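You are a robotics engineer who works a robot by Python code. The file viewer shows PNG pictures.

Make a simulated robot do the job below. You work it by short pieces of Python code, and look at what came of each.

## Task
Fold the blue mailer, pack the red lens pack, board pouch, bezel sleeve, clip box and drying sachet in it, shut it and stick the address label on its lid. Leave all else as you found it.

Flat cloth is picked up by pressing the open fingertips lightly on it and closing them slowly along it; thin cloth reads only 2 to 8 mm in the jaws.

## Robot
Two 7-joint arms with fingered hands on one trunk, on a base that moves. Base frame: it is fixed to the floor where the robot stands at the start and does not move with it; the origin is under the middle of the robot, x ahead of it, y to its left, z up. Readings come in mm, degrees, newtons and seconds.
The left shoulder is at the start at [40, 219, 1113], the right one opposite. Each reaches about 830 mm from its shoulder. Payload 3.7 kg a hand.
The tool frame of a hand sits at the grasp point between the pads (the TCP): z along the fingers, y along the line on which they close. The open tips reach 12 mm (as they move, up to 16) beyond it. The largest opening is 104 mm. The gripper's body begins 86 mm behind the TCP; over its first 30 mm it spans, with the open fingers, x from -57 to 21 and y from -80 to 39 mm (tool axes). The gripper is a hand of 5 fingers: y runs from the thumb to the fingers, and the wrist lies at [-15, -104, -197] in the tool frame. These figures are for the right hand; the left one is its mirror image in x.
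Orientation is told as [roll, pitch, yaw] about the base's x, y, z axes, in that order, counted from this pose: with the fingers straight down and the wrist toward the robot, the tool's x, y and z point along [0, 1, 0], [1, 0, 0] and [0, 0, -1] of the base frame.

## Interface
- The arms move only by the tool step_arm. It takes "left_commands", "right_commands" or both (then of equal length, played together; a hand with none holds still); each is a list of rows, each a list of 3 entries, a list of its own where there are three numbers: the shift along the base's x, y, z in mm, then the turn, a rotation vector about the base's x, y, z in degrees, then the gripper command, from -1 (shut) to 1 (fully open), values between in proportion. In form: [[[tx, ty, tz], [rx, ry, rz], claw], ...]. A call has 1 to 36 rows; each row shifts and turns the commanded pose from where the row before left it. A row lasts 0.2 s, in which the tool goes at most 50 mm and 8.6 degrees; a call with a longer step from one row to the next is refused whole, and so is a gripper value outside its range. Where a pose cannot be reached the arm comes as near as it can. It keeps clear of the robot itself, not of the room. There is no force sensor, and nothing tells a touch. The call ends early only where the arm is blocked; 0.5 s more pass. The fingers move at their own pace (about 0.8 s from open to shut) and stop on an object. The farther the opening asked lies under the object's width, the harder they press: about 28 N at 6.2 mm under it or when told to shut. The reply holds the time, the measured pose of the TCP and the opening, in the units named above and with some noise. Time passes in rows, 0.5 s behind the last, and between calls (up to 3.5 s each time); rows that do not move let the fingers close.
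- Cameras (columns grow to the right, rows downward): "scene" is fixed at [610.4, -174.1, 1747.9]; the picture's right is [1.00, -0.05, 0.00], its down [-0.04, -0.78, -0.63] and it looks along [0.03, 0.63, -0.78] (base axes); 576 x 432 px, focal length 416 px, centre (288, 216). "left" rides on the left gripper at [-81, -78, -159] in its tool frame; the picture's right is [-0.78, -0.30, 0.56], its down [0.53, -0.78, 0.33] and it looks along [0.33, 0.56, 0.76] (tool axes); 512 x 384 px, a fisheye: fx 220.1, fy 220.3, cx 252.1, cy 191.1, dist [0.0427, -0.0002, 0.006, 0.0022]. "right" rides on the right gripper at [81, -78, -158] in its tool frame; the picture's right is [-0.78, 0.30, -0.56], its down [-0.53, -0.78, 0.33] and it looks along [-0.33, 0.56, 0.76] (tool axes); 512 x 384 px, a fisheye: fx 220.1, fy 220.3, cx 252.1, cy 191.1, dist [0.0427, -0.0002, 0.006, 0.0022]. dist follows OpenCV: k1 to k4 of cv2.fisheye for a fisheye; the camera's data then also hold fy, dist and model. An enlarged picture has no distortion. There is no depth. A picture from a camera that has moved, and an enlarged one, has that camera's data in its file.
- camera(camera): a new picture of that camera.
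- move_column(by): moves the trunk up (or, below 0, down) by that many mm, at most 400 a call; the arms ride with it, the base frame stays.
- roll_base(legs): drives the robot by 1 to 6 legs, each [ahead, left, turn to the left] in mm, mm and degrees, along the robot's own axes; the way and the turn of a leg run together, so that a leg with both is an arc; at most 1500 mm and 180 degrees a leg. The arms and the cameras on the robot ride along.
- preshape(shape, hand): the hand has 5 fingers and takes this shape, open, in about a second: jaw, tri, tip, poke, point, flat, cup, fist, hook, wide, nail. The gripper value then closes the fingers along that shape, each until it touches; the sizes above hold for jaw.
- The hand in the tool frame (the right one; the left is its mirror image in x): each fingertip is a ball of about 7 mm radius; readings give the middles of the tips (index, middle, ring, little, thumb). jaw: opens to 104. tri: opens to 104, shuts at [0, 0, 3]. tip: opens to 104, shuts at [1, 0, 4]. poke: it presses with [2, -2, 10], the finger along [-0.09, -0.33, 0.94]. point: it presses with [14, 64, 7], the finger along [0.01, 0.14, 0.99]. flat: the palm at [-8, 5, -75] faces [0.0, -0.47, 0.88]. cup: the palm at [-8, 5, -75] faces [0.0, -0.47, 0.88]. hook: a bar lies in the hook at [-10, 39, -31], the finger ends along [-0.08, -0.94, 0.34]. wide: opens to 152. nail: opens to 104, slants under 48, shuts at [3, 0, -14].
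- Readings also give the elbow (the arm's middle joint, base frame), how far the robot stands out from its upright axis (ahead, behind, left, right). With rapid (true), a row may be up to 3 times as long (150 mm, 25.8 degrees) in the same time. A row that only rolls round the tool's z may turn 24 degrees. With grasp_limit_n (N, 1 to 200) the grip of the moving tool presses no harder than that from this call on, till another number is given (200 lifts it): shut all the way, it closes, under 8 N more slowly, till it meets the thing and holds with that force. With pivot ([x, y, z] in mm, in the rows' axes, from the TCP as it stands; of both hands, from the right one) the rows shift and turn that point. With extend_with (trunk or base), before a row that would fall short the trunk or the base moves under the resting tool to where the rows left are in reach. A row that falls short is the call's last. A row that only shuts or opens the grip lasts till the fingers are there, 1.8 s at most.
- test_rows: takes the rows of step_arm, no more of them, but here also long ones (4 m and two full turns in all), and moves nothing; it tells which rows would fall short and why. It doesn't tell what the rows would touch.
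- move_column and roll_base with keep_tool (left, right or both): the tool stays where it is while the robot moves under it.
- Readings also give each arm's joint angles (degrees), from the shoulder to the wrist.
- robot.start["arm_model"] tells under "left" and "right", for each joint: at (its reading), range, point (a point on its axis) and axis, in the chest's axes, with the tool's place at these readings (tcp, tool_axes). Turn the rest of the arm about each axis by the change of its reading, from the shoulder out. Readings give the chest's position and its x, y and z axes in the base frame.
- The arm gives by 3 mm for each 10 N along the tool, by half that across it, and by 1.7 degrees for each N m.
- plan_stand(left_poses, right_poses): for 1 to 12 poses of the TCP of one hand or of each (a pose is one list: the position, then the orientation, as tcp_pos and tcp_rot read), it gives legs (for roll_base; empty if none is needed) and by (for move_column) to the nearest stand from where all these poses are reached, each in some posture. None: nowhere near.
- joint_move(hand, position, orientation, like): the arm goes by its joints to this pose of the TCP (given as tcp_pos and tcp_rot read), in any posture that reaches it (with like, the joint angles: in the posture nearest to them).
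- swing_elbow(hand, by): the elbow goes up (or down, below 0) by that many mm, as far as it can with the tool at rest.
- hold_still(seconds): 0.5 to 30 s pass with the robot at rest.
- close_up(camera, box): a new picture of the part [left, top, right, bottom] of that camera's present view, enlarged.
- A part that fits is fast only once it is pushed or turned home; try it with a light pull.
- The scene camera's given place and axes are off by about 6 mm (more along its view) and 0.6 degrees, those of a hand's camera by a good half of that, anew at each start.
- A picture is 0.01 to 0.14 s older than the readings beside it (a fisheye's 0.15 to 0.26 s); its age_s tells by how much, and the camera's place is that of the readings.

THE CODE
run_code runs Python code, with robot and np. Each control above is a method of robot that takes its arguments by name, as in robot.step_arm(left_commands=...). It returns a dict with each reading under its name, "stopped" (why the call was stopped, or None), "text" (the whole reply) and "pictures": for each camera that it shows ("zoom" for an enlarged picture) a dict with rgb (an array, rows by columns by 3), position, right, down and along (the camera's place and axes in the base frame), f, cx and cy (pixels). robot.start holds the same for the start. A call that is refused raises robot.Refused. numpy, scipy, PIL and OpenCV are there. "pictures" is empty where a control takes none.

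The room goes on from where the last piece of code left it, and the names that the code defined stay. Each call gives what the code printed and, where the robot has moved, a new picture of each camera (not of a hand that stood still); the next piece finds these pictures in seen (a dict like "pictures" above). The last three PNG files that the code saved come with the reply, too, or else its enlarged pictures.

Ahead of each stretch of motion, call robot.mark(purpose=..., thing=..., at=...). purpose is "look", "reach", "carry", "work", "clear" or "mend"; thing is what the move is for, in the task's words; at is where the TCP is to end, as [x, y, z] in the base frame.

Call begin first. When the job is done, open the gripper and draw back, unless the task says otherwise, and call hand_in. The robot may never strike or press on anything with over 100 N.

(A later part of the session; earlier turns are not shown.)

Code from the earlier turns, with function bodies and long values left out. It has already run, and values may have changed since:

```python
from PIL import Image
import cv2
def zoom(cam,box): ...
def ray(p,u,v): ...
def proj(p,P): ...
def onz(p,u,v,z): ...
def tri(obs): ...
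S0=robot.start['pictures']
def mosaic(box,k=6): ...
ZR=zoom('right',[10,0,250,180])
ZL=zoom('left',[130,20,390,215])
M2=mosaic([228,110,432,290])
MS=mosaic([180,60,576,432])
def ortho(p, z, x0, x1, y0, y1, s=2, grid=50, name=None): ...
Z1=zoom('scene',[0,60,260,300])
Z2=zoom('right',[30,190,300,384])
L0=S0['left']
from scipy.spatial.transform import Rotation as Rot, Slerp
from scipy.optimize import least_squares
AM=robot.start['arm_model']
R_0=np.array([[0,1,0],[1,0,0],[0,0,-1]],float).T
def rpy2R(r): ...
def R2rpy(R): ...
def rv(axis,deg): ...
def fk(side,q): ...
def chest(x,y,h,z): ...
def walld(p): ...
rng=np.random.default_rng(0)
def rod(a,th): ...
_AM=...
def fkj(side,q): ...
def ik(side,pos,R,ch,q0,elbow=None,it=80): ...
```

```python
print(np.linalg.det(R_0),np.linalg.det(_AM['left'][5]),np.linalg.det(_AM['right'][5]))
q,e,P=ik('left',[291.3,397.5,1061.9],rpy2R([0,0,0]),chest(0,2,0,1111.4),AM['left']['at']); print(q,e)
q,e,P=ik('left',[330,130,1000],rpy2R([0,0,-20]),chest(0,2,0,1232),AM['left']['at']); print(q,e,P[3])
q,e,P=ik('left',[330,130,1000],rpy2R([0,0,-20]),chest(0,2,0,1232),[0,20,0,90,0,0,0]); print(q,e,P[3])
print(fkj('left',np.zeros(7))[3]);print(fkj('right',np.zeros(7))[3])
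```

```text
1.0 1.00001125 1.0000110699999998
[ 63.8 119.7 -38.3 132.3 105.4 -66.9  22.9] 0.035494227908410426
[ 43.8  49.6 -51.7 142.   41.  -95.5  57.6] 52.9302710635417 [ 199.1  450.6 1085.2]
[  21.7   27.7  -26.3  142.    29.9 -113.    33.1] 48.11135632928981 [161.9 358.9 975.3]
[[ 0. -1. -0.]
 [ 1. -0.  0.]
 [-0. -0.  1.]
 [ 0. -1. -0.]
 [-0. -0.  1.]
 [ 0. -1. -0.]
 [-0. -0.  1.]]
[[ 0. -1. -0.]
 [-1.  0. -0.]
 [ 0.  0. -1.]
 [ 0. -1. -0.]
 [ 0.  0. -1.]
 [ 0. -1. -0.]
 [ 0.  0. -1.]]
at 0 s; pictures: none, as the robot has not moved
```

```python
poses={'left':[('hold',[700,700,866],[0,0,-30]),('fw',[520,660,866],[0,-20,0]),('side',[600,850,866],[0,-20,-20]),('lidflap',[925,850,866],[20,0,-70]),('pinch',[677,778,900],[0,0,-90]),('bezel',[385,980,866],[0,0,-78]),('gel',[470,1010,866],[0,0,-90]),('pouch',[838,950,866],[0,0,0])],
'right':[('hold',[700,620,866],[0,0,30]),('fw',[520,620,866],[0,-20,0]),('side',[600,470,866],[0,-20,20]),('pinch',[677,540,900],[0,0,90]),('label',[540,190,960],[0,-70,0])]}
for st in [(170,580,0),(170,560,10),(220,580,5)]:
  ch=chest(st[0],st[1],st[2],1225); print(st)
  for side in poses:
    sg=1 if side=='left' else -1
    for n,p,r in poses[side]:
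        q,e,P=ik(side,p,rpy2R(r),ch,[20,30,-20,100,20,-60,20],elbow=np.array([0,sg*380,-280]))
        print('  ',side,n,q.round(0),round(e,1),P[3].round(0),'wall elbow/wrist',round(walld(P[3])),round(walld(P[5])))
```

```text
(170, 580, 0)
   left hold [ 28.  18. -26.  96.  31. -75.  -1.] 0.0 [369. 890. 967.] wall elbow/wrist 234 407
   left fw [ -3.  24. -51. 133. -34. -78.  55.] 0.0 [207. 914. 931.] wall elbow/wrist 176 441
   left side [-14.  29.   7. 120.  44. -50. -14.] 0.0 [165. 955. 954.] wall elbow/wrist 128 220
   left lidflap [  72.   11.  -35.    4.   76.  -58. -103.] 70.0 [ 513.  844. 1145.] wall elbow/wrist 309 313
   left pinch [ 40.  25. -18.  76.  69. -99. -70.] 0.0 [ 413.  923. 1017.] wall elbow/wrist 210 308
   left bezel [ -21.   30.   43.  113.   79. -113.  -85.] 0.2 [125. 967. 971.] wall elbow/wrist 107 44
   left gel [  -3.   42.   25.   93.   80. -113.  -94.] 0.9 [ 216. 1017.  997.] wall elbow/wrist 78 38
   left pouch [ 50.  26. -18.  48.  34. -58.  -6.] 0.0 [ 442.  930. 1056.] wall elbow/wrist 209 236
   right hold [ 35.   0. -39.  84.  15. -75.  12.] 0.0 [405. 372. 975.] wall elbow/wrist 748 613
   right fw [  5.   4. -65. 117. -44. -87.  57.] 0.0 [248. 353. 910.] wall elbow/wrist 733 509
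   right side [ -0.  26. -28. 124.   5. -55.  22.] 0.0 [225. 228. 936.] wall elbow/wrist 851 730
   right pinch [ 44.  10. -30.  76.  61. -91. -56.] 0.0 [ 439.  314. 1010.] wall elbow/wrist 811 746
   right label [-39.  21.  23. 114.   7.  27.  24.] 0.0 [ 38. 238. 986.] wall elbow/wrist 802 922
(170, 560, 10)
   left hold [ 35.  11. -32.  86.  32. -73.  -8.] 0.0 [354. 864. 979.] wall elbow/wrist 256 407
   left fw [  0.  21. -51. 129. -27. -72.  47.] 0.0 [167. 881. 925.] wall elbow/wrist 200 441
   left side [ -0.  29.  -5. 112.  47. -51. -18.] 0.0 [164. 936. 949.] wall elbow/wrist 145 220
   left lidflap [ 66.   7. -44.  21.  75. -60. -93.] 123.6 [ 458.  854. 1110.] wall elbow/wrist 288 326
   left pinch [ 50.  15. -26.  61.  68. -98. -78.] 0.0 [ 404.  896. 1043.] wall elbow/wrist 235 308
   left bezel [  -7.   35.   27.  105.   78. -113.  -85.] 0.2 [125. 967. 973.] wall elbow/wrist 108 44
   left gel [  16.   42.    6.   82.   77. -113.  -97.] 1.7 [ 219. 1005. 1006.] wall elbow/wrist 90 38
   left pouch [ 72.   9. -30.   5.  47. -42. -24.] 3.2 [ 465.  873. 1146.] wall elbow/wrist 270 238
   right hold [ 32.   7. -36.  92.  14. -78.  18.] 0.0 [430. 351. 965.] wall elbow/wrist 773 613
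   right fw [  5.   6. -63. 118. -47. -93.  62.] 0.0 [288. 340. 910.] wall elbow/wrist 755 509
   right side [ -9.  30. -23. 130.  -3. -57.  31.] 0.0 [249. 197. 946.] wall elbow/wrist 886 730
   right pinch [ 37.  18. -24.  87.  61. -91. -50.] 0.0 [458. 293. 993.] wall elbow/wrist 836 746
   right label [-49.  13.  30. 118.  12.  31.  19.] 0.0 [  43.  234. 1011.] wall elbow/wrist 807 922
(220, 580, 5)
   left hold [ 25.  17. -29. 103.  29. -78.   0.] 0.0 [377. 895. 955.] wall elbow/wrist 231 407
   left fw [ -5.  25. -60. 135. -40. -79.  57.] 0.0 [214. 919. 933.] wall elbow/wrist 173 441
   left side [-17.  29.   5. 124.  44. -49. -15.] 0.0 [163. 951. 958.] wall elbow/wrist 131 220
   left lidflap [  72.    7.  -33.    4.   74.  -58. -104.] 31.9 [ 543.  854. 1145.] wall elbow/wrist 305 303
   left pinch [  36.   23.  -20.   85.   69. -101.  -66.] 0.0 [ 420.  932. 1000.] wall elbow/wrist 203 308
   left bezel [ -25.   30.   42.  116.   81. -113.  -87.] 0.2 [127. 960. 976.] wall elbow/wrist 114 44
   left gel [  -6.   42.   24.   98.   82. -113.  -94.] 0.6 [ 216. 1017.  996.] wall elbow/wrist 77 38
   left pouch [ 44.  25. -18.  61.  32. -63.  -2.] 0.0 [ 443.  945. 1029.] wall elbow/wrist 195 236
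   right hold [ 27.   7. -39. 100.  12. -81.  18.] 0.0 [437. 353. 950.] wall elbow/wrist 773 613
   right fw [  1.   8. -70. 123. -51. -94.  62.] 0.0 [291. 339. 908.] wall elbow/wrist 756 509
   right side [-14.  32. -25. 135.  -5. -54.  31.] 0.0 [244. 199. 955.] wall elbow/wrist 883 730
   right pinch [ 33.  17. -25.  96.  61. -94. -47.] 0.0 [465. 292. 978.] wall elbow/wrist 838 746
   right label [-49.   8.  34. 117.  -5.  36.  37.] 0.0 [  59.  287. 1008.] wall elbow/wrist 759 922
at 0 s; pictures: none, as the robot has not moved
```

```python
robot.mark(purpose='reach',thing='blue mailer',at=[520,580,875])
r=robot.preshape(shape='nail',hand='right')
print(r['text'])
Zs=zoom('scene',[110,320,230,410])
Image.fromarray(cv2.resize(Zs['rgb'],None,fx=1.5,fy=1.5,interpolation=cv2.INTER_CUBIC)).save('a.png')
Zr=zoom('right',[200,120,400,320])
Image.fromarray(cv2.resize(Zr['rgb'],None,fx=2,fy=2,interpolation=cv2.INTER_CUBIC)).save('b.png')
```

```text
clock: 0.9
left_tcp_pos: [291.6, 397.7, 1061.7]
left_tcp_rot: [-0.1, 0.0, 0.1]
left_opening: 103.8
left_shape: jaw
left_fingertips: [[-6.3, 58.7, 2.6], [10.6, 59.4, 3.7], [27.4, 59.4, 0.5], [43.8, 56.4, -19.6], [0.0, -58.2, 1.6]]
left_joint angles: [63.4, 119.3, -37.3, 132.5, 105.3, -67.4, 23.6]
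left_elbow: [-80.3, 502.8, 1191.4]
right_tcp_pos: [421.8, 60.1, 1037.0]
right_tcp_rot: [0.0, 0.0, 0.0]
right_opening: 103.2
right_shape: nail
right_fingertips: [[1.2, 57.9, 2.9], [-8.9, -4.2, -41.7], [-24.8, -8.2, -50.2], [-37.4, -8.9, -55.5], [0.1, -58.5, 1.9]]
right_joint angles: [108.3, 9.2, -84.6, 105.9, -107.2, 97.1, -85.2]
right_elbow: [338.8, -250.9, 1212.6]
trunk travel left (down, up): [-350.0, 121.0]
robot x, y, heading: [0.6, 0.5, 0.1]
stands out: [489.0, 374.0, 578.0, 304.0]
chest position: [-0.2, 2.1, 1111.4]
chest axes: [[1.0, 0.0, -0.0004], [0.0, 1.0, -0.002], [0.0004, 0.002, 1.0]]
at 1 s; pictures: scene, a.png, b.png
```

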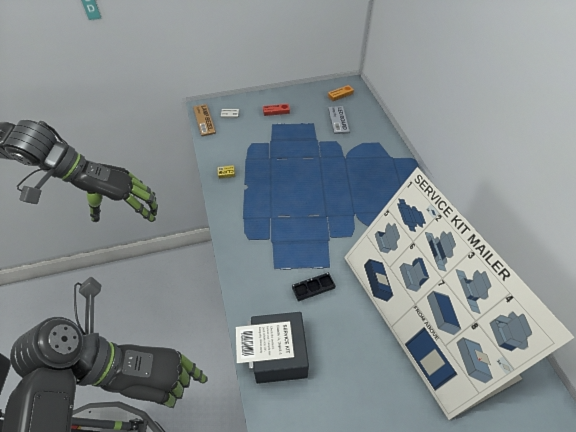

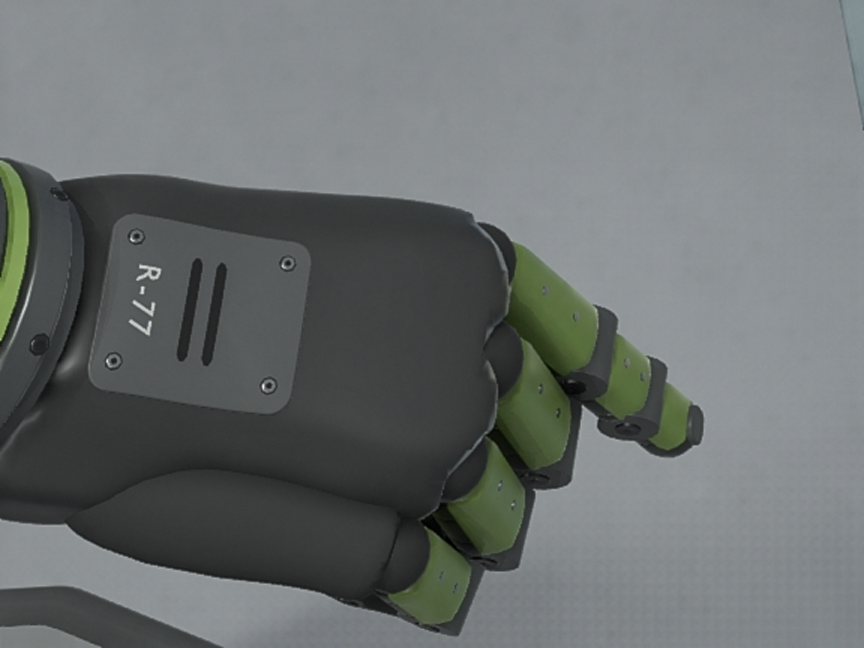

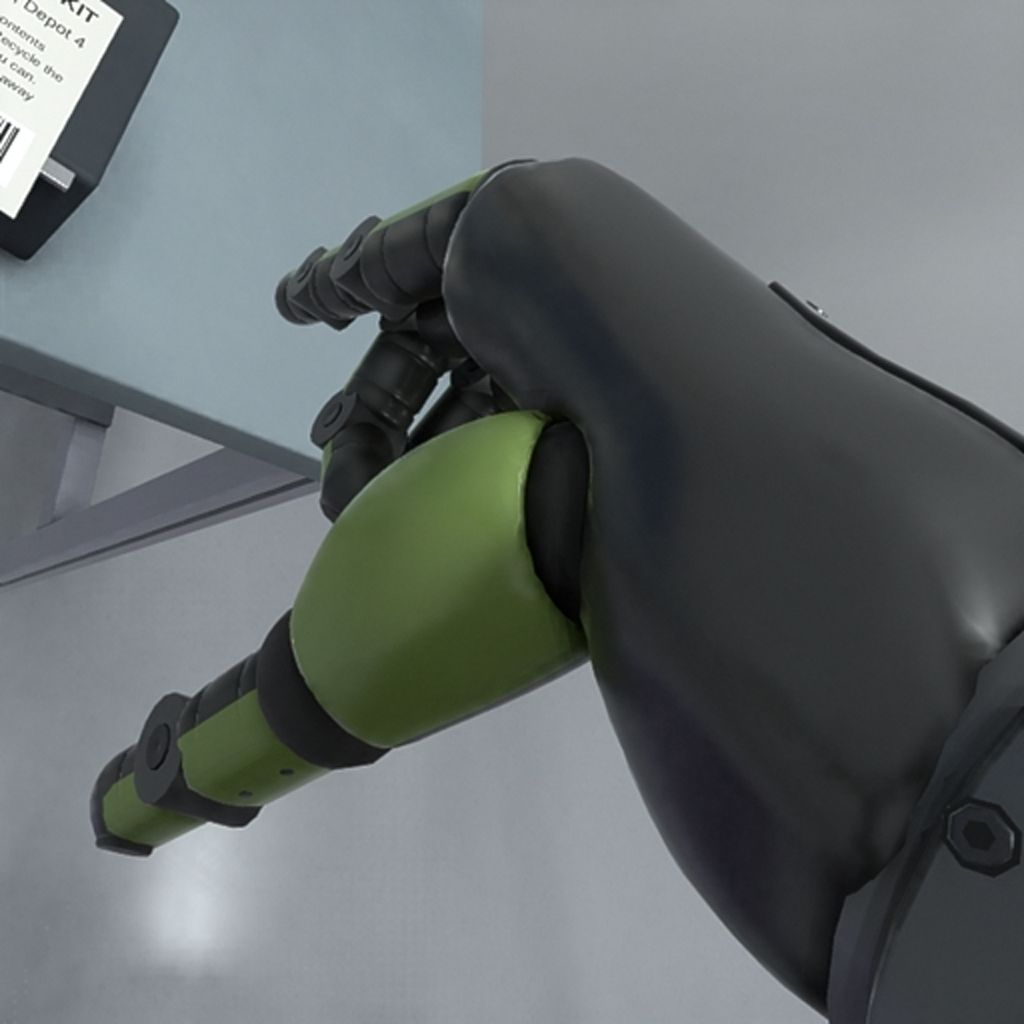

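```python
ST=(165,600,-4); ZC=1111.4+70
ch=chest(ST[0],ST[1],ST[2],ZC)
tests=[('left','ready',[690,705,1010],[0,0,-30]),('left','hold',[715,705,866],[0,0,-30]),('left','lidflap',[885,830,870],[0,-20,-50]),
('right','ready',[535,580,1000],[0,-20,10]),('right','scoop',[540,580,875],[0,-20,0]),('right','top',[615,580,940],[0,-20,0]),('right','over',[680,580,910],[0,-20,0]),('right','hold',[640,530,866],[0,0,60])]
for side,n,p,r in tests:
    sg=1 if side=='left' else -1
    q,e,P=ik(side,p,rpy2R(r),ch,[20,30,-20,100,20,-60,20],elbow=np.array([40,sg*440,-220]))
    print('  ',side,n,q.round(0),round(e,1),P[3].round(0),P[5].round(0),'wall elbow/wrist',round(walld(P[3])),round(walld(P[5])))
```

```text
left ready [ 53.  32. -34. 108.  50. -94.  20.] 0.0 [ 461.  955. 1032.] [ 607.  770. 1207.] wall elbow/wrist 190 400
   left hold [ 39.  30. -37.  98.  40. -74.  13.] 0.0 [417. 949. 974.] [ 632.  770. 1063.] wall elbow/wrist 186 406
   left lidflap [ 69.  21. -30.  11.  94. -60. -84.] 1.8 [ 512.  897. 1091.] [ 789.  966. 1020.] wall elbow/wrist 257 247
   right ready [  36.    7.  -57.  140.   -7. -113.   44.] 0.0 [381. 341. 931.] [ 375.  537. 1150.] wall elbow/wrist 773 580
   right scoop [ 20.  13. -66. 127. -27. -96.  57.] 0.0 [299. 316. 890.] [ 374.  565. 1025.] wall elbow/wrist 781 552
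   right top [ 34.   8. -57. 121. -13. -99.  51.] 0.0 [373. 334. 926.] [ 449.  565. 1090.] wall elbow/wrist 778 568
   right over [ 37.   9. -55. 107. -10. -86.  53.] 0.0 [386. 332. 936.] [ 514.  565. 1060.] wall elbow/wrist 783 582
   right hold [ 41.  23. -44.  98.  56. -76. -16.] 0.0 [389. 253. 968.] [ 601.  432. 1063.] wall elbow/wrist 861 730
at 1 s; pictures: none, as the robot has not moved
```

```python
Cst=rv([0,0,1],ST[2]); 
def rel(p): return Cst.T@(np.array(p,float)-[ST[0],ST[1],0])
chS=chest(0,2,0,ZC)
pL=rel([690,705,1010]); pR=rel([535,580,1000])
qL,e,P=ik('left',pL,rpy2R([0,0,-26]),chS,[50,35,-34,108,50,-94,20],elbow=np.array([40,470,-170])); print(pL,qL,e,P[3])
qR,e,P=ik('right',pR,rpy2R([0,-20,14]),chS,[50,35,-34,108,50,-94,20],elbow=np.array([40,-520,-90])); print(pR,qR,e,P[3])
LAST={}
def show(r,keys=('left','right')):
    global LAST
    LAST=r
    if r.get('stopped'): print('STOPPED',r['stopped'])
    for s in keys:
        print(s,'tcp',r[s+'_tcp_pos'],r[s+'_tcp_rot'],'op',r[s+'_opening'],'q',np.round(r[s+'_joint angles']).astype(int).tolist(),'elb',np.round(r[s+'_elbow']).astype(int).tolist(),'tips',r[s+'_fingertips'][0],r[s+'_fingertips'][4])
    print('base',r['robot x, y, heading'],'chest',r['chest position'],'t',r['clock'])
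r=robot.move_column(by=70); show(r)
try:
    r=robot.joint_move(hand='left',position=pL.tolist(),orientation=[0,0,-26],like=qL.tolist()); show(r)
except robot.Refused as ex: print('refused',ex)
```

```text
[ 516.4  141.4 1010. ] [ 59.9  37.9 -44.6 108.1  55.5 -87.2  25.8] 1.632155776809594e-13 [ 270.7  402.9 1065.4]
[ 370.5    5.9 1000. ] [  59.3   18.1  -74.1  140.3   11.7 -111.8   73.2] 4.521701146627272e-13 [ 306.8 -299.5 1029.4]
left tcp [293.3, 396.3, 1132.9] [-0.1, 0.1, 0.1] op 103.8 q [63, 120, -37, 133, 106, -67, 24] elb [-85, 501, 1262] tips [-6.3, 58.7, 2.6] [0.0, -58.2, 1.6]
right tcp [422.4, 58.4, 1106.4] [0.0, 0.1, 0.0] op 104.3 q [108, 9, -85, 106, -107, 97, -85] elb [342, -252, 1285] tips [0.1, 58.7, 1.7] [0.1, -59.9, 2.0]
base [0.6, 0.5, 0.1] chest [1.1, 1.6, 1181.4] t 2.3
left tcp [515.7, 141.3, 1009.2] [0.1, 0.0, -25.7] op 103.6 q [60, 38, -44, 109, 55, -88, 27] elb [269, 401, 1065] tips [-6.3, 58.7, 2.6] [0.0, -58.2, 1.6]
right tcp [422.7, 58.7, 1106.9] [0.0, 0.1, 0.0] op 104.3 q [108, 9, -85, 106, -107, 97, -85] elb [338, -247, 1283] tips [0.1, 58.7, 1.7] [0.1, -59.9, 2.0]
base [0.6, 0.5, 0.1] chest [4.0, 1.4, 1181.7] t 6.4
at 6 s; pictures: scene, right, left
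```

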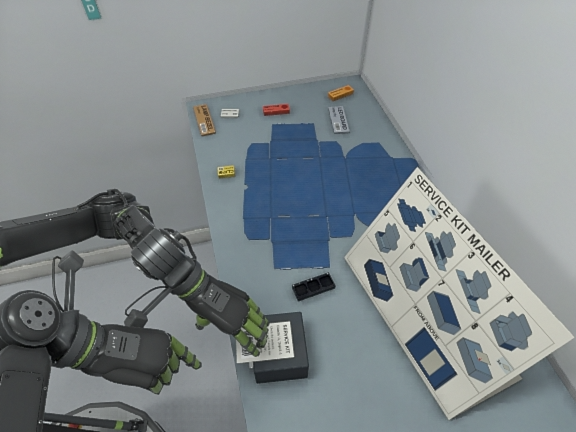

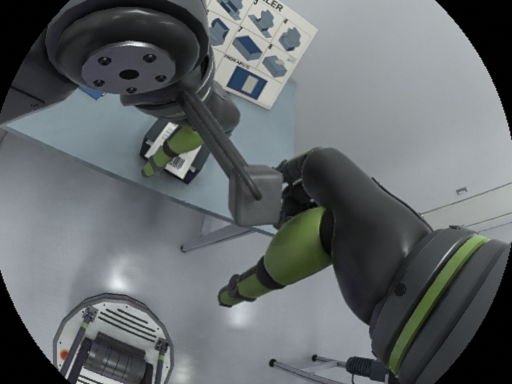

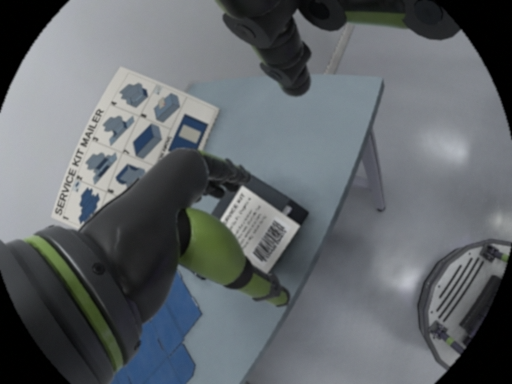

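```python
PIC={}
PIC['lab_L']=zoom('left',[190,160,330,300]); PIC['lab_Lraw']=seen['left']
Image.fromarray(cv2.resize(PIC['lab_L']['rgb'],None,fx=2,fy=2,interpolation=cv2.INTER_CUBIC)).save('a.png')
qR,e,P=ik('right',[385,-10,1000],rpy2R([0,-20,14]),chS,qR,elbow=np.array([40,-520,-90])); print(qR,e,P[3])
try:
    r=robot.joint_move(hand='right',position=[385,-10,1000],orientation=[0,-20,14],like=qR.tolist()); show(r)
except robot.Refused as ex: print('refused',ex)
```

```text
[  60.6   23.1  -73.2  140.3   14.4 -107.2   73.2] 2.8640113462055684e-13 [ 303.1 -325.9 1039.5]
left tcp [515.2, 140.0, 1010.9] [0.2, 0.0, -25.7] op 103.6 q [60, 38, -44, 109, 55, -88, 26] elb [269, 401, 1065] tips [-6.3, 58.7, 2.6] [0.0, -58.2, 1.6]
right tcp [383.6, -10.1, 999.8] [0.1, -20.1, 13.8] op 104.3 q [58, 22, -71, 141, 12, -108, 70] elb [295, -318, 1027] tips [0.1, 58.7, 1.7] [0.1, -59.9, 2.0]
base [0.6, 0.5, 0.1] chest [3.6, 0.9, 1181.9] t 12.1
at 12 s; pictures: scene, right, a.png
```

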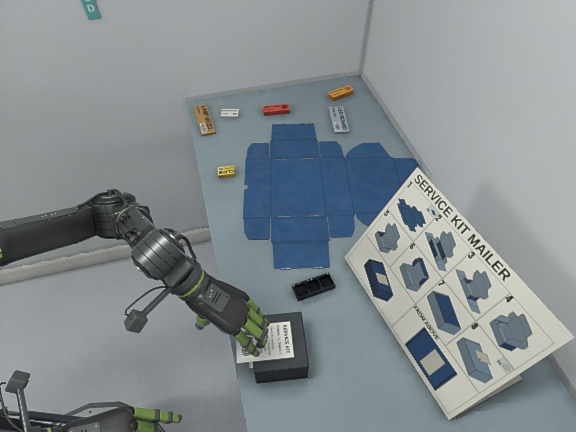

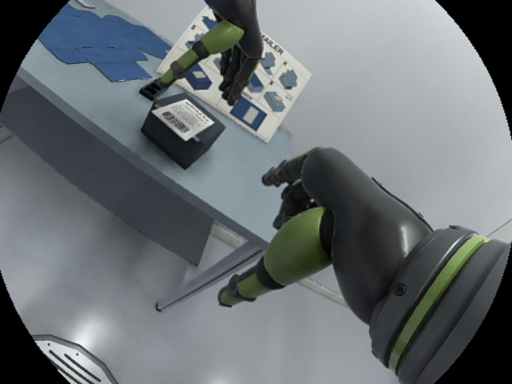

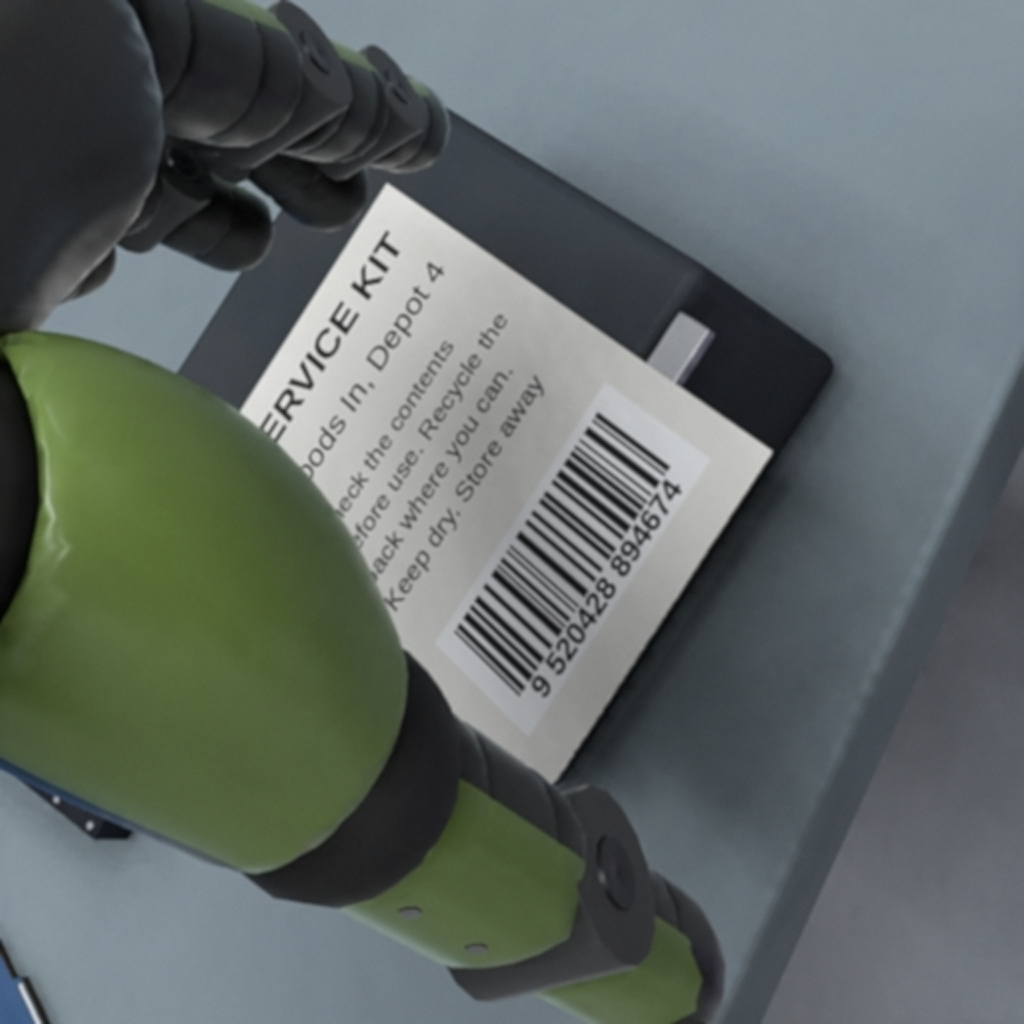

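```python
PIC['lab_R']=zoom('right',[130,70,240,180]); PIC['R1']=seen['right']
Image.fromarray(cv2.resize(PIC['lab_R']['rgb'],None,fx=2,fy=2,interpolation=cv2.INTER_CUBIC)).save('a.png')
PIC['blank_R1']=zoom('right',[20,0,160,100])
Image.fromarray(cv2.resize(PIC['blank_R1']['rgb'],None,fx=2,fy=2,interpolation=cv2.INTER_CUBIC)).save('b.png')
# label region of the first scene mosaic
def crop(p,box,k=1):
    x0,y0,x1,y1=box; q=dict(p); im=p['rgb'][y0:y1,x0:x1]
    q['rgb']=cv2.resize(im,None,fx=k,fy=k,interpolation=cv2.INTER_CUBIC) if k!=1 else im
    q['cx']=(p['cx']-x0)*k; q['cy']=(p['cy']-y0)*k; q['f']=p['f']*k
    if 'fy' in p: q['fy']=p['fy']*k
    return q
def save(p,n): Image.fromarray(p['rgb']).save(n)
PIC['lab_S']=crop(MS,[270,1440,870,1990],2); save(PIC['lab_S'],'c.png')
```

```text
at 12 s; pictures: a.png, b.png, c.png
```

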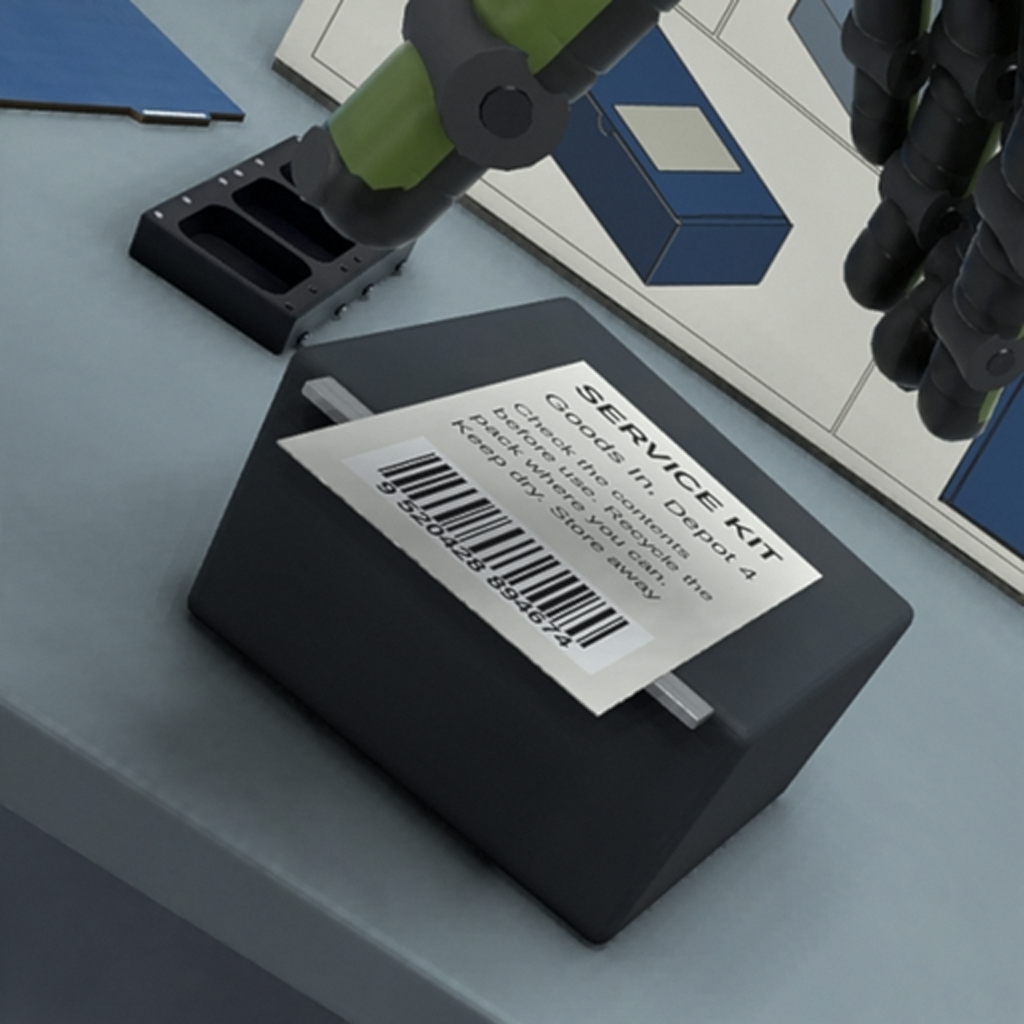

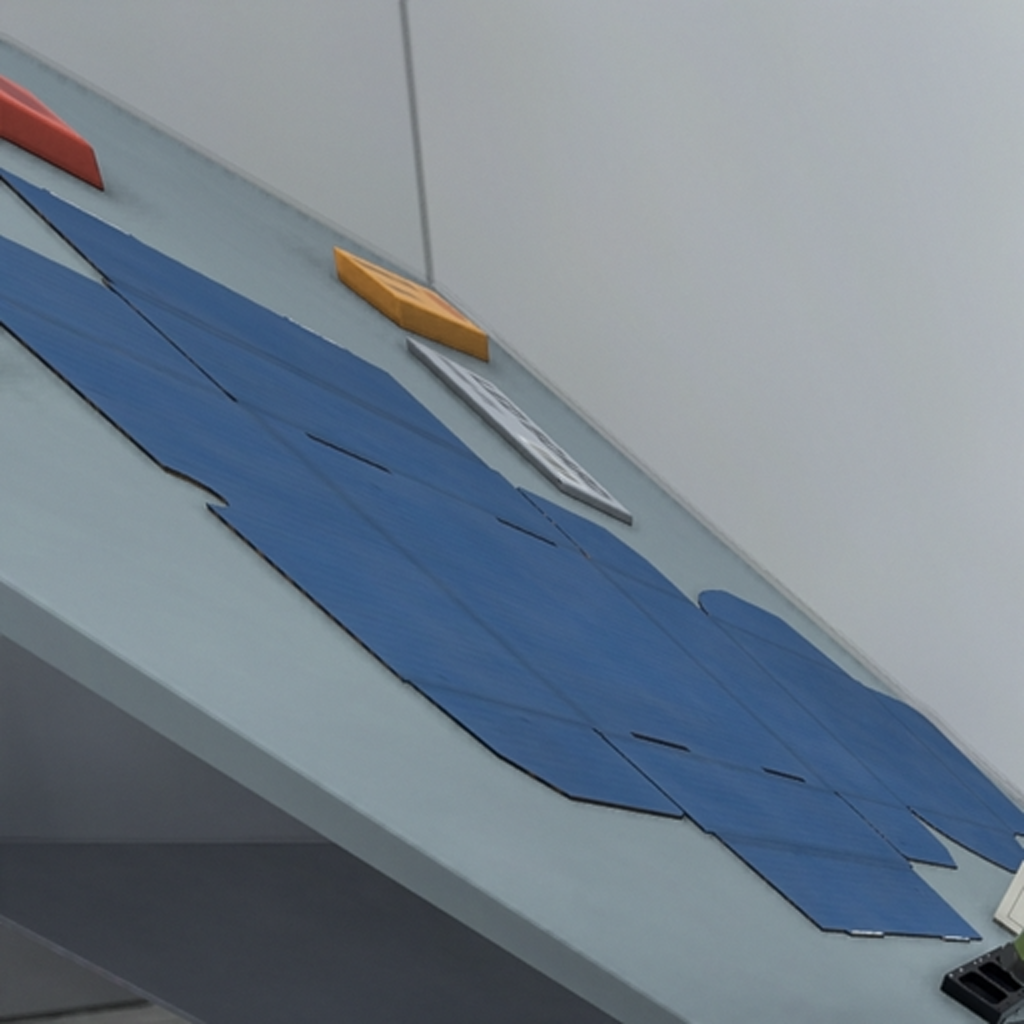

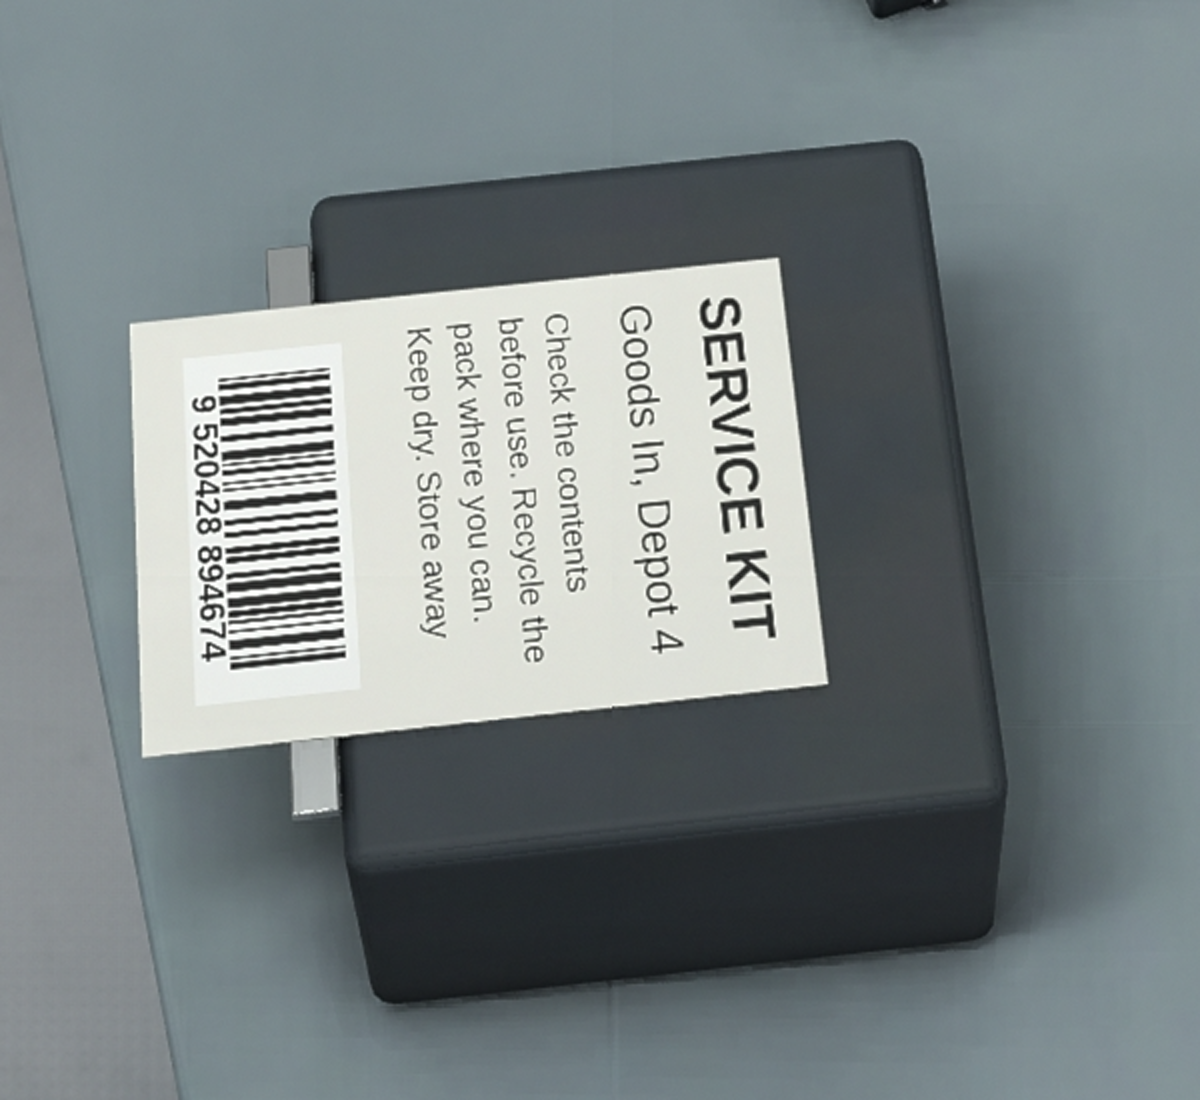

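```python
lS,lR,lL,bR=PIC['lab_S'],PIC['lab_R'],PIC['lab_L'],PIC['blank_R1']
OBS={
'lab_NL':[('scene',lS,130,323.5),('right',lR,276/2,441/2),('right',ZR,792/2,891/2),('left',ZL,771/2,452/2),('left',lL,554/2,783/2)],
'lab_NR':[('scene',lS,142.5,757),('right',lR,599/2,716/2),('right',ZR,903/2,961/2),('left',ZL,901/2,346/2),('left',lL,773/2,452/2)],
'lab_FL':[('scene',lS,779,258),('right',lR,584/2,361/2),('right',ZR,876/2,786/2),('left',ZL,668/2,381/2)],
'lab_FR':[('scene',lS,828.5,684),('right',lR,823/2,575/2),('right',ZR,966/2,850/2),('left',ZL,773/2,286/2),('left',lL,387/2,183/2)],
'innerR_front':[('scene',M2,275.5,952),('right',ZR,592/2,703/2),('left',ZL,524/2,635/2),('right',bR,821/2,928/2)],
'innerR_back':[('scene',M2,611.5,942),('right',ZR,731/2,639/2),('left',ZL,479/2,543/2),('right',bR,982/2,938/2),('right',lR,244/2,116/2)],
'earFR':[('scene',M2,124,777),('right',ZR,311/2,621/2),('right',bR,571/2,796/2)],
'earBR':[('scene',M2,741,760),('right',ZR,677/2,527/2),('left',ZL,392/2,566/2),('right',bR,956/2,866/2)],
'notchR':[('scene',M2,96.5,478),('right',bR,207/2,504/2)],
'innerL_back':[('scene',M2,516,80.5),('right',bR,389/2,373/2)],
'cardBL':[('scene',M2,698,886),('right',ZR,733/2,597/2),('left',ZL,446/2,533/2),('right',lR,273/2,60/2)],
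}
for k,o in OBS.items():
    X,e=tri([a[1:] for a in o]); print(k,X,e)
```

```text
lab_NL [519.2 194.4 930.3] [array([-5.5, 13. ]), array([2.8, 8.8]), array([0. , 3.2]), array([-3.4, -2.7]), array([-10.3,  10.7])]
lab_NR [522.8 120.5 929.9] [array([-9. ,  5.8]), array([-3.8,  5. ]), array([0.4, 2.7]), array([-4.5, -2.6]), array([-5.2,  1.5])]
lab_FL [631.6 201.  932.4] [array([-7.7,  7.9]), array([-1.4,  4.4]), array([-0.8,  2.1]), array([-4.1, -3. ])]
lab_FR [635.2 125.3 932.4] [array([-11.5,  10.7]), array([-1.8,  4.9]), array([-0.9,  3.6]), array([-4.8, -3.3]), array([-6.4,  0. ])]
innerR_front [601.9 375.7 860. ] [array([-1.3,  5.3]), array([-2.8,  1.4]), array([-2.9, -2. ]), array([1.1, 1.7])]
innerR_back [740.4 371.5 861.5] [array([-3.5,  7.8]), array([-2. ,  0.5]), array([-4. , -3.2]), array([-0.1,  1.6]), array([-0.8,  3.5])]
earFR [539.9 467.7 861.5] [array([2.4, 3.9]), array([-5.2, -1.5]), array([2.1, 0.4])]
earBR [808.2 461.5 861.2] [array([-1.9,  8.2]), array([-1.9,  0.3]), array([-3.4, -2.2]), array([-0.1,  2.2])]
notchR [524.7 647.4 861.1] [array([1.8, 1.9]), array([-2.2, -1.9])]
innerL_back [753.4 930.7 865.1] [array([3.2, 3.6]), array([-2.7, -3.1])]
cardBL [779.8 394.7 864.4] [array([-2.2,  9.1]), array([-1.4,  1.3]), array([-3.4, -1.7]), array([0.9, 3.1])]
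at 12 s; pictures: none, as the robot has not moved
```

```python
robot.mark(purpose='reach',thing='blue mailer',at=[690,705,1010])
r=robot.preshape(shape='nail',hand='left')
r=robot.roll_base(legs=[[150,600,-4]]); show(r); print(r['stands out'])
```

```text
left tcp [699.6, 692.5, 1010.3] [0.3, 0.1, -30.0] op 97.4 q [60, 38, -45, 109, 55, -88, 27] elb [477, 972, 1065] tips [-0.1, 58.2, 2.1] [-0.1, -60.1, 2.1]
right tcp [556.7, 552.0, 1000.8] [0.1, -19.9, 9.6] op 104.3 q [58, 22, -71, 141, 12, -108, 70] elb [449, 251, 1027] tips [0.1, 58.7, 1.7] [0.1, -59.9, 2.0]
base [173.1, 591.1, -4.6] chest [176.2, 591.8, 1183.6] t 16.9
[579.0, 330.0, 479.0, 396.0]
at 17 s; pictures: scene, right, left
```

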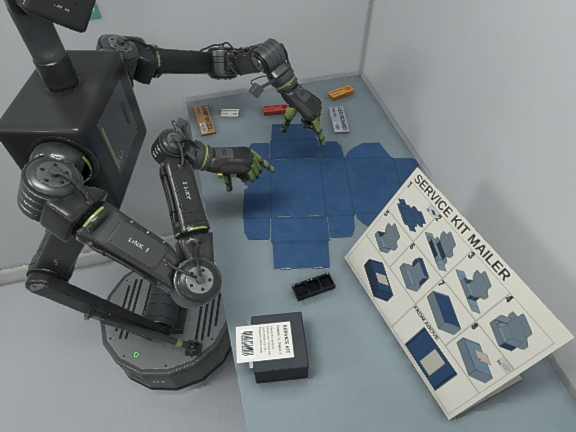

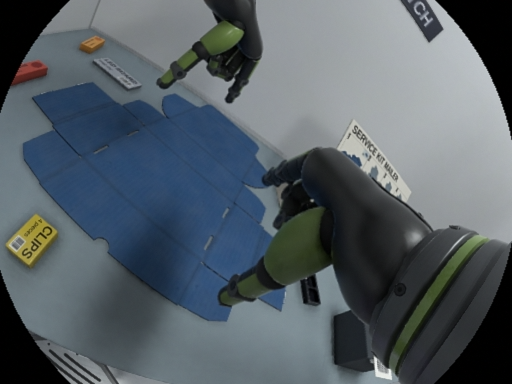

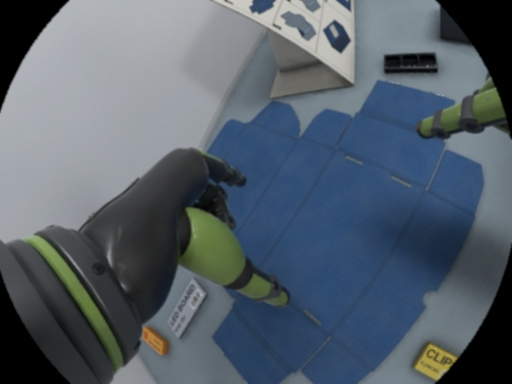

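```python
def up(p,k=2):
    return crop(p,[0,0,p['rgb'].shape[1],p['rgb'].shape[0]],k)
PIC['R2a']=up(zoom('right',[20,70,200,250])); save(PIC['R2a'],'a.png')
PIC['R2b']=up(zoom('right',[140,170,310,340])); save(PIC['R2b'],'b.png')
PIC['L2a']=up(zoom('left',[290,60,490,260])); save(PIC['L2a'],'c.png')
PIC['L2b']=up(zoom('left',[200,230,450,384]))
PIC['L2c']=up(zoom('left',[190,80,360,220]))
PIC['R2c']=up(zoom('right',[120,80,290,230]))
```

```text
at 21 s; pictures: a.png, b.png, c.png
```

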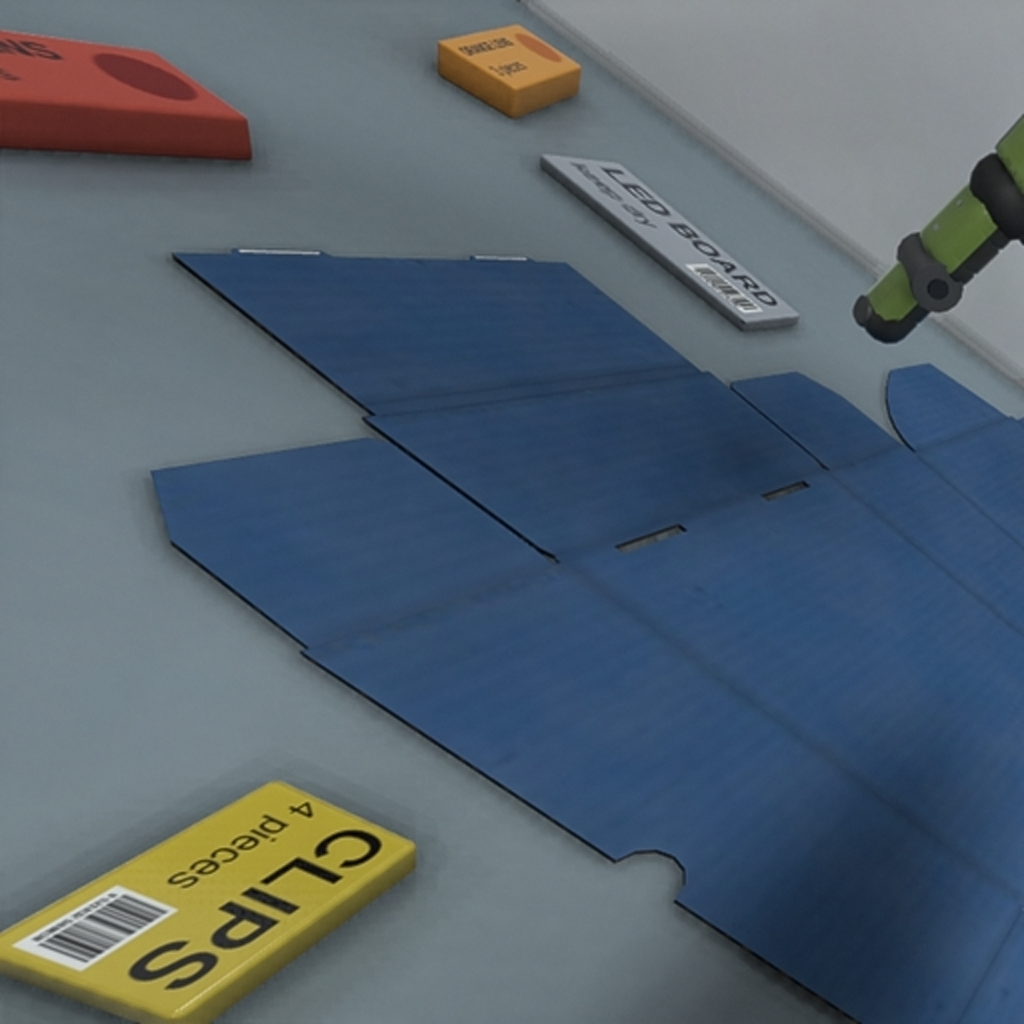

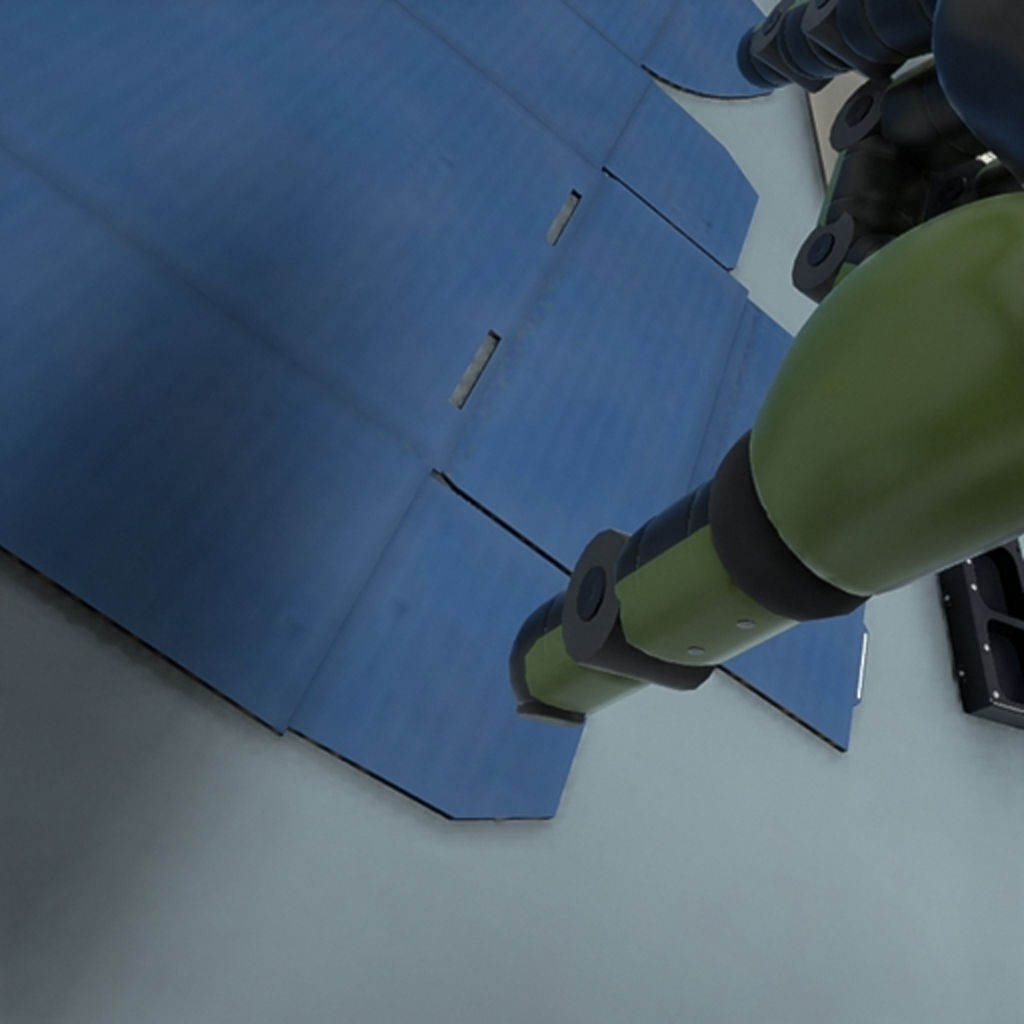

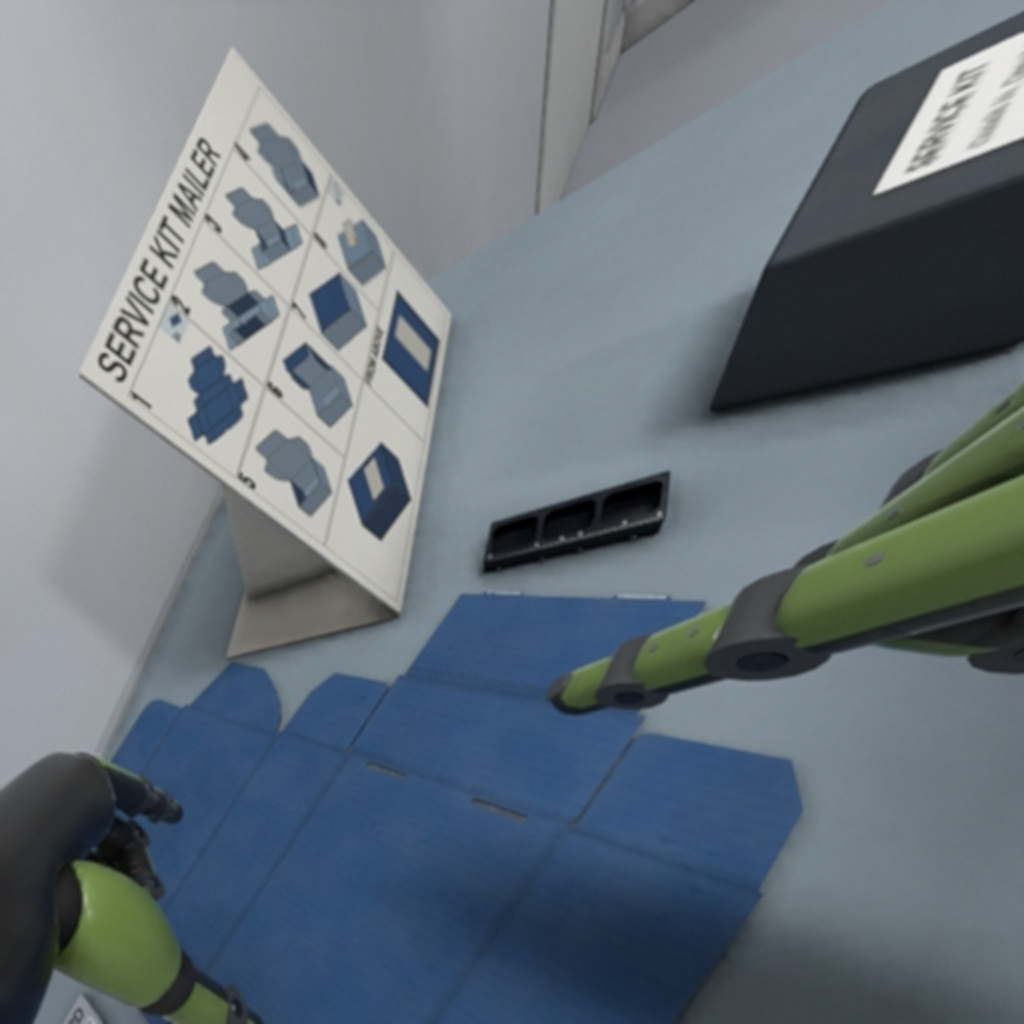

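```python
save(PIC['L2b'],'a.png');save(PIC['L2c'],'b.png');save(PIC['R2c'],'c.png')
```

```text
at 21 s; pictures: a.png, b.png, c.png
```

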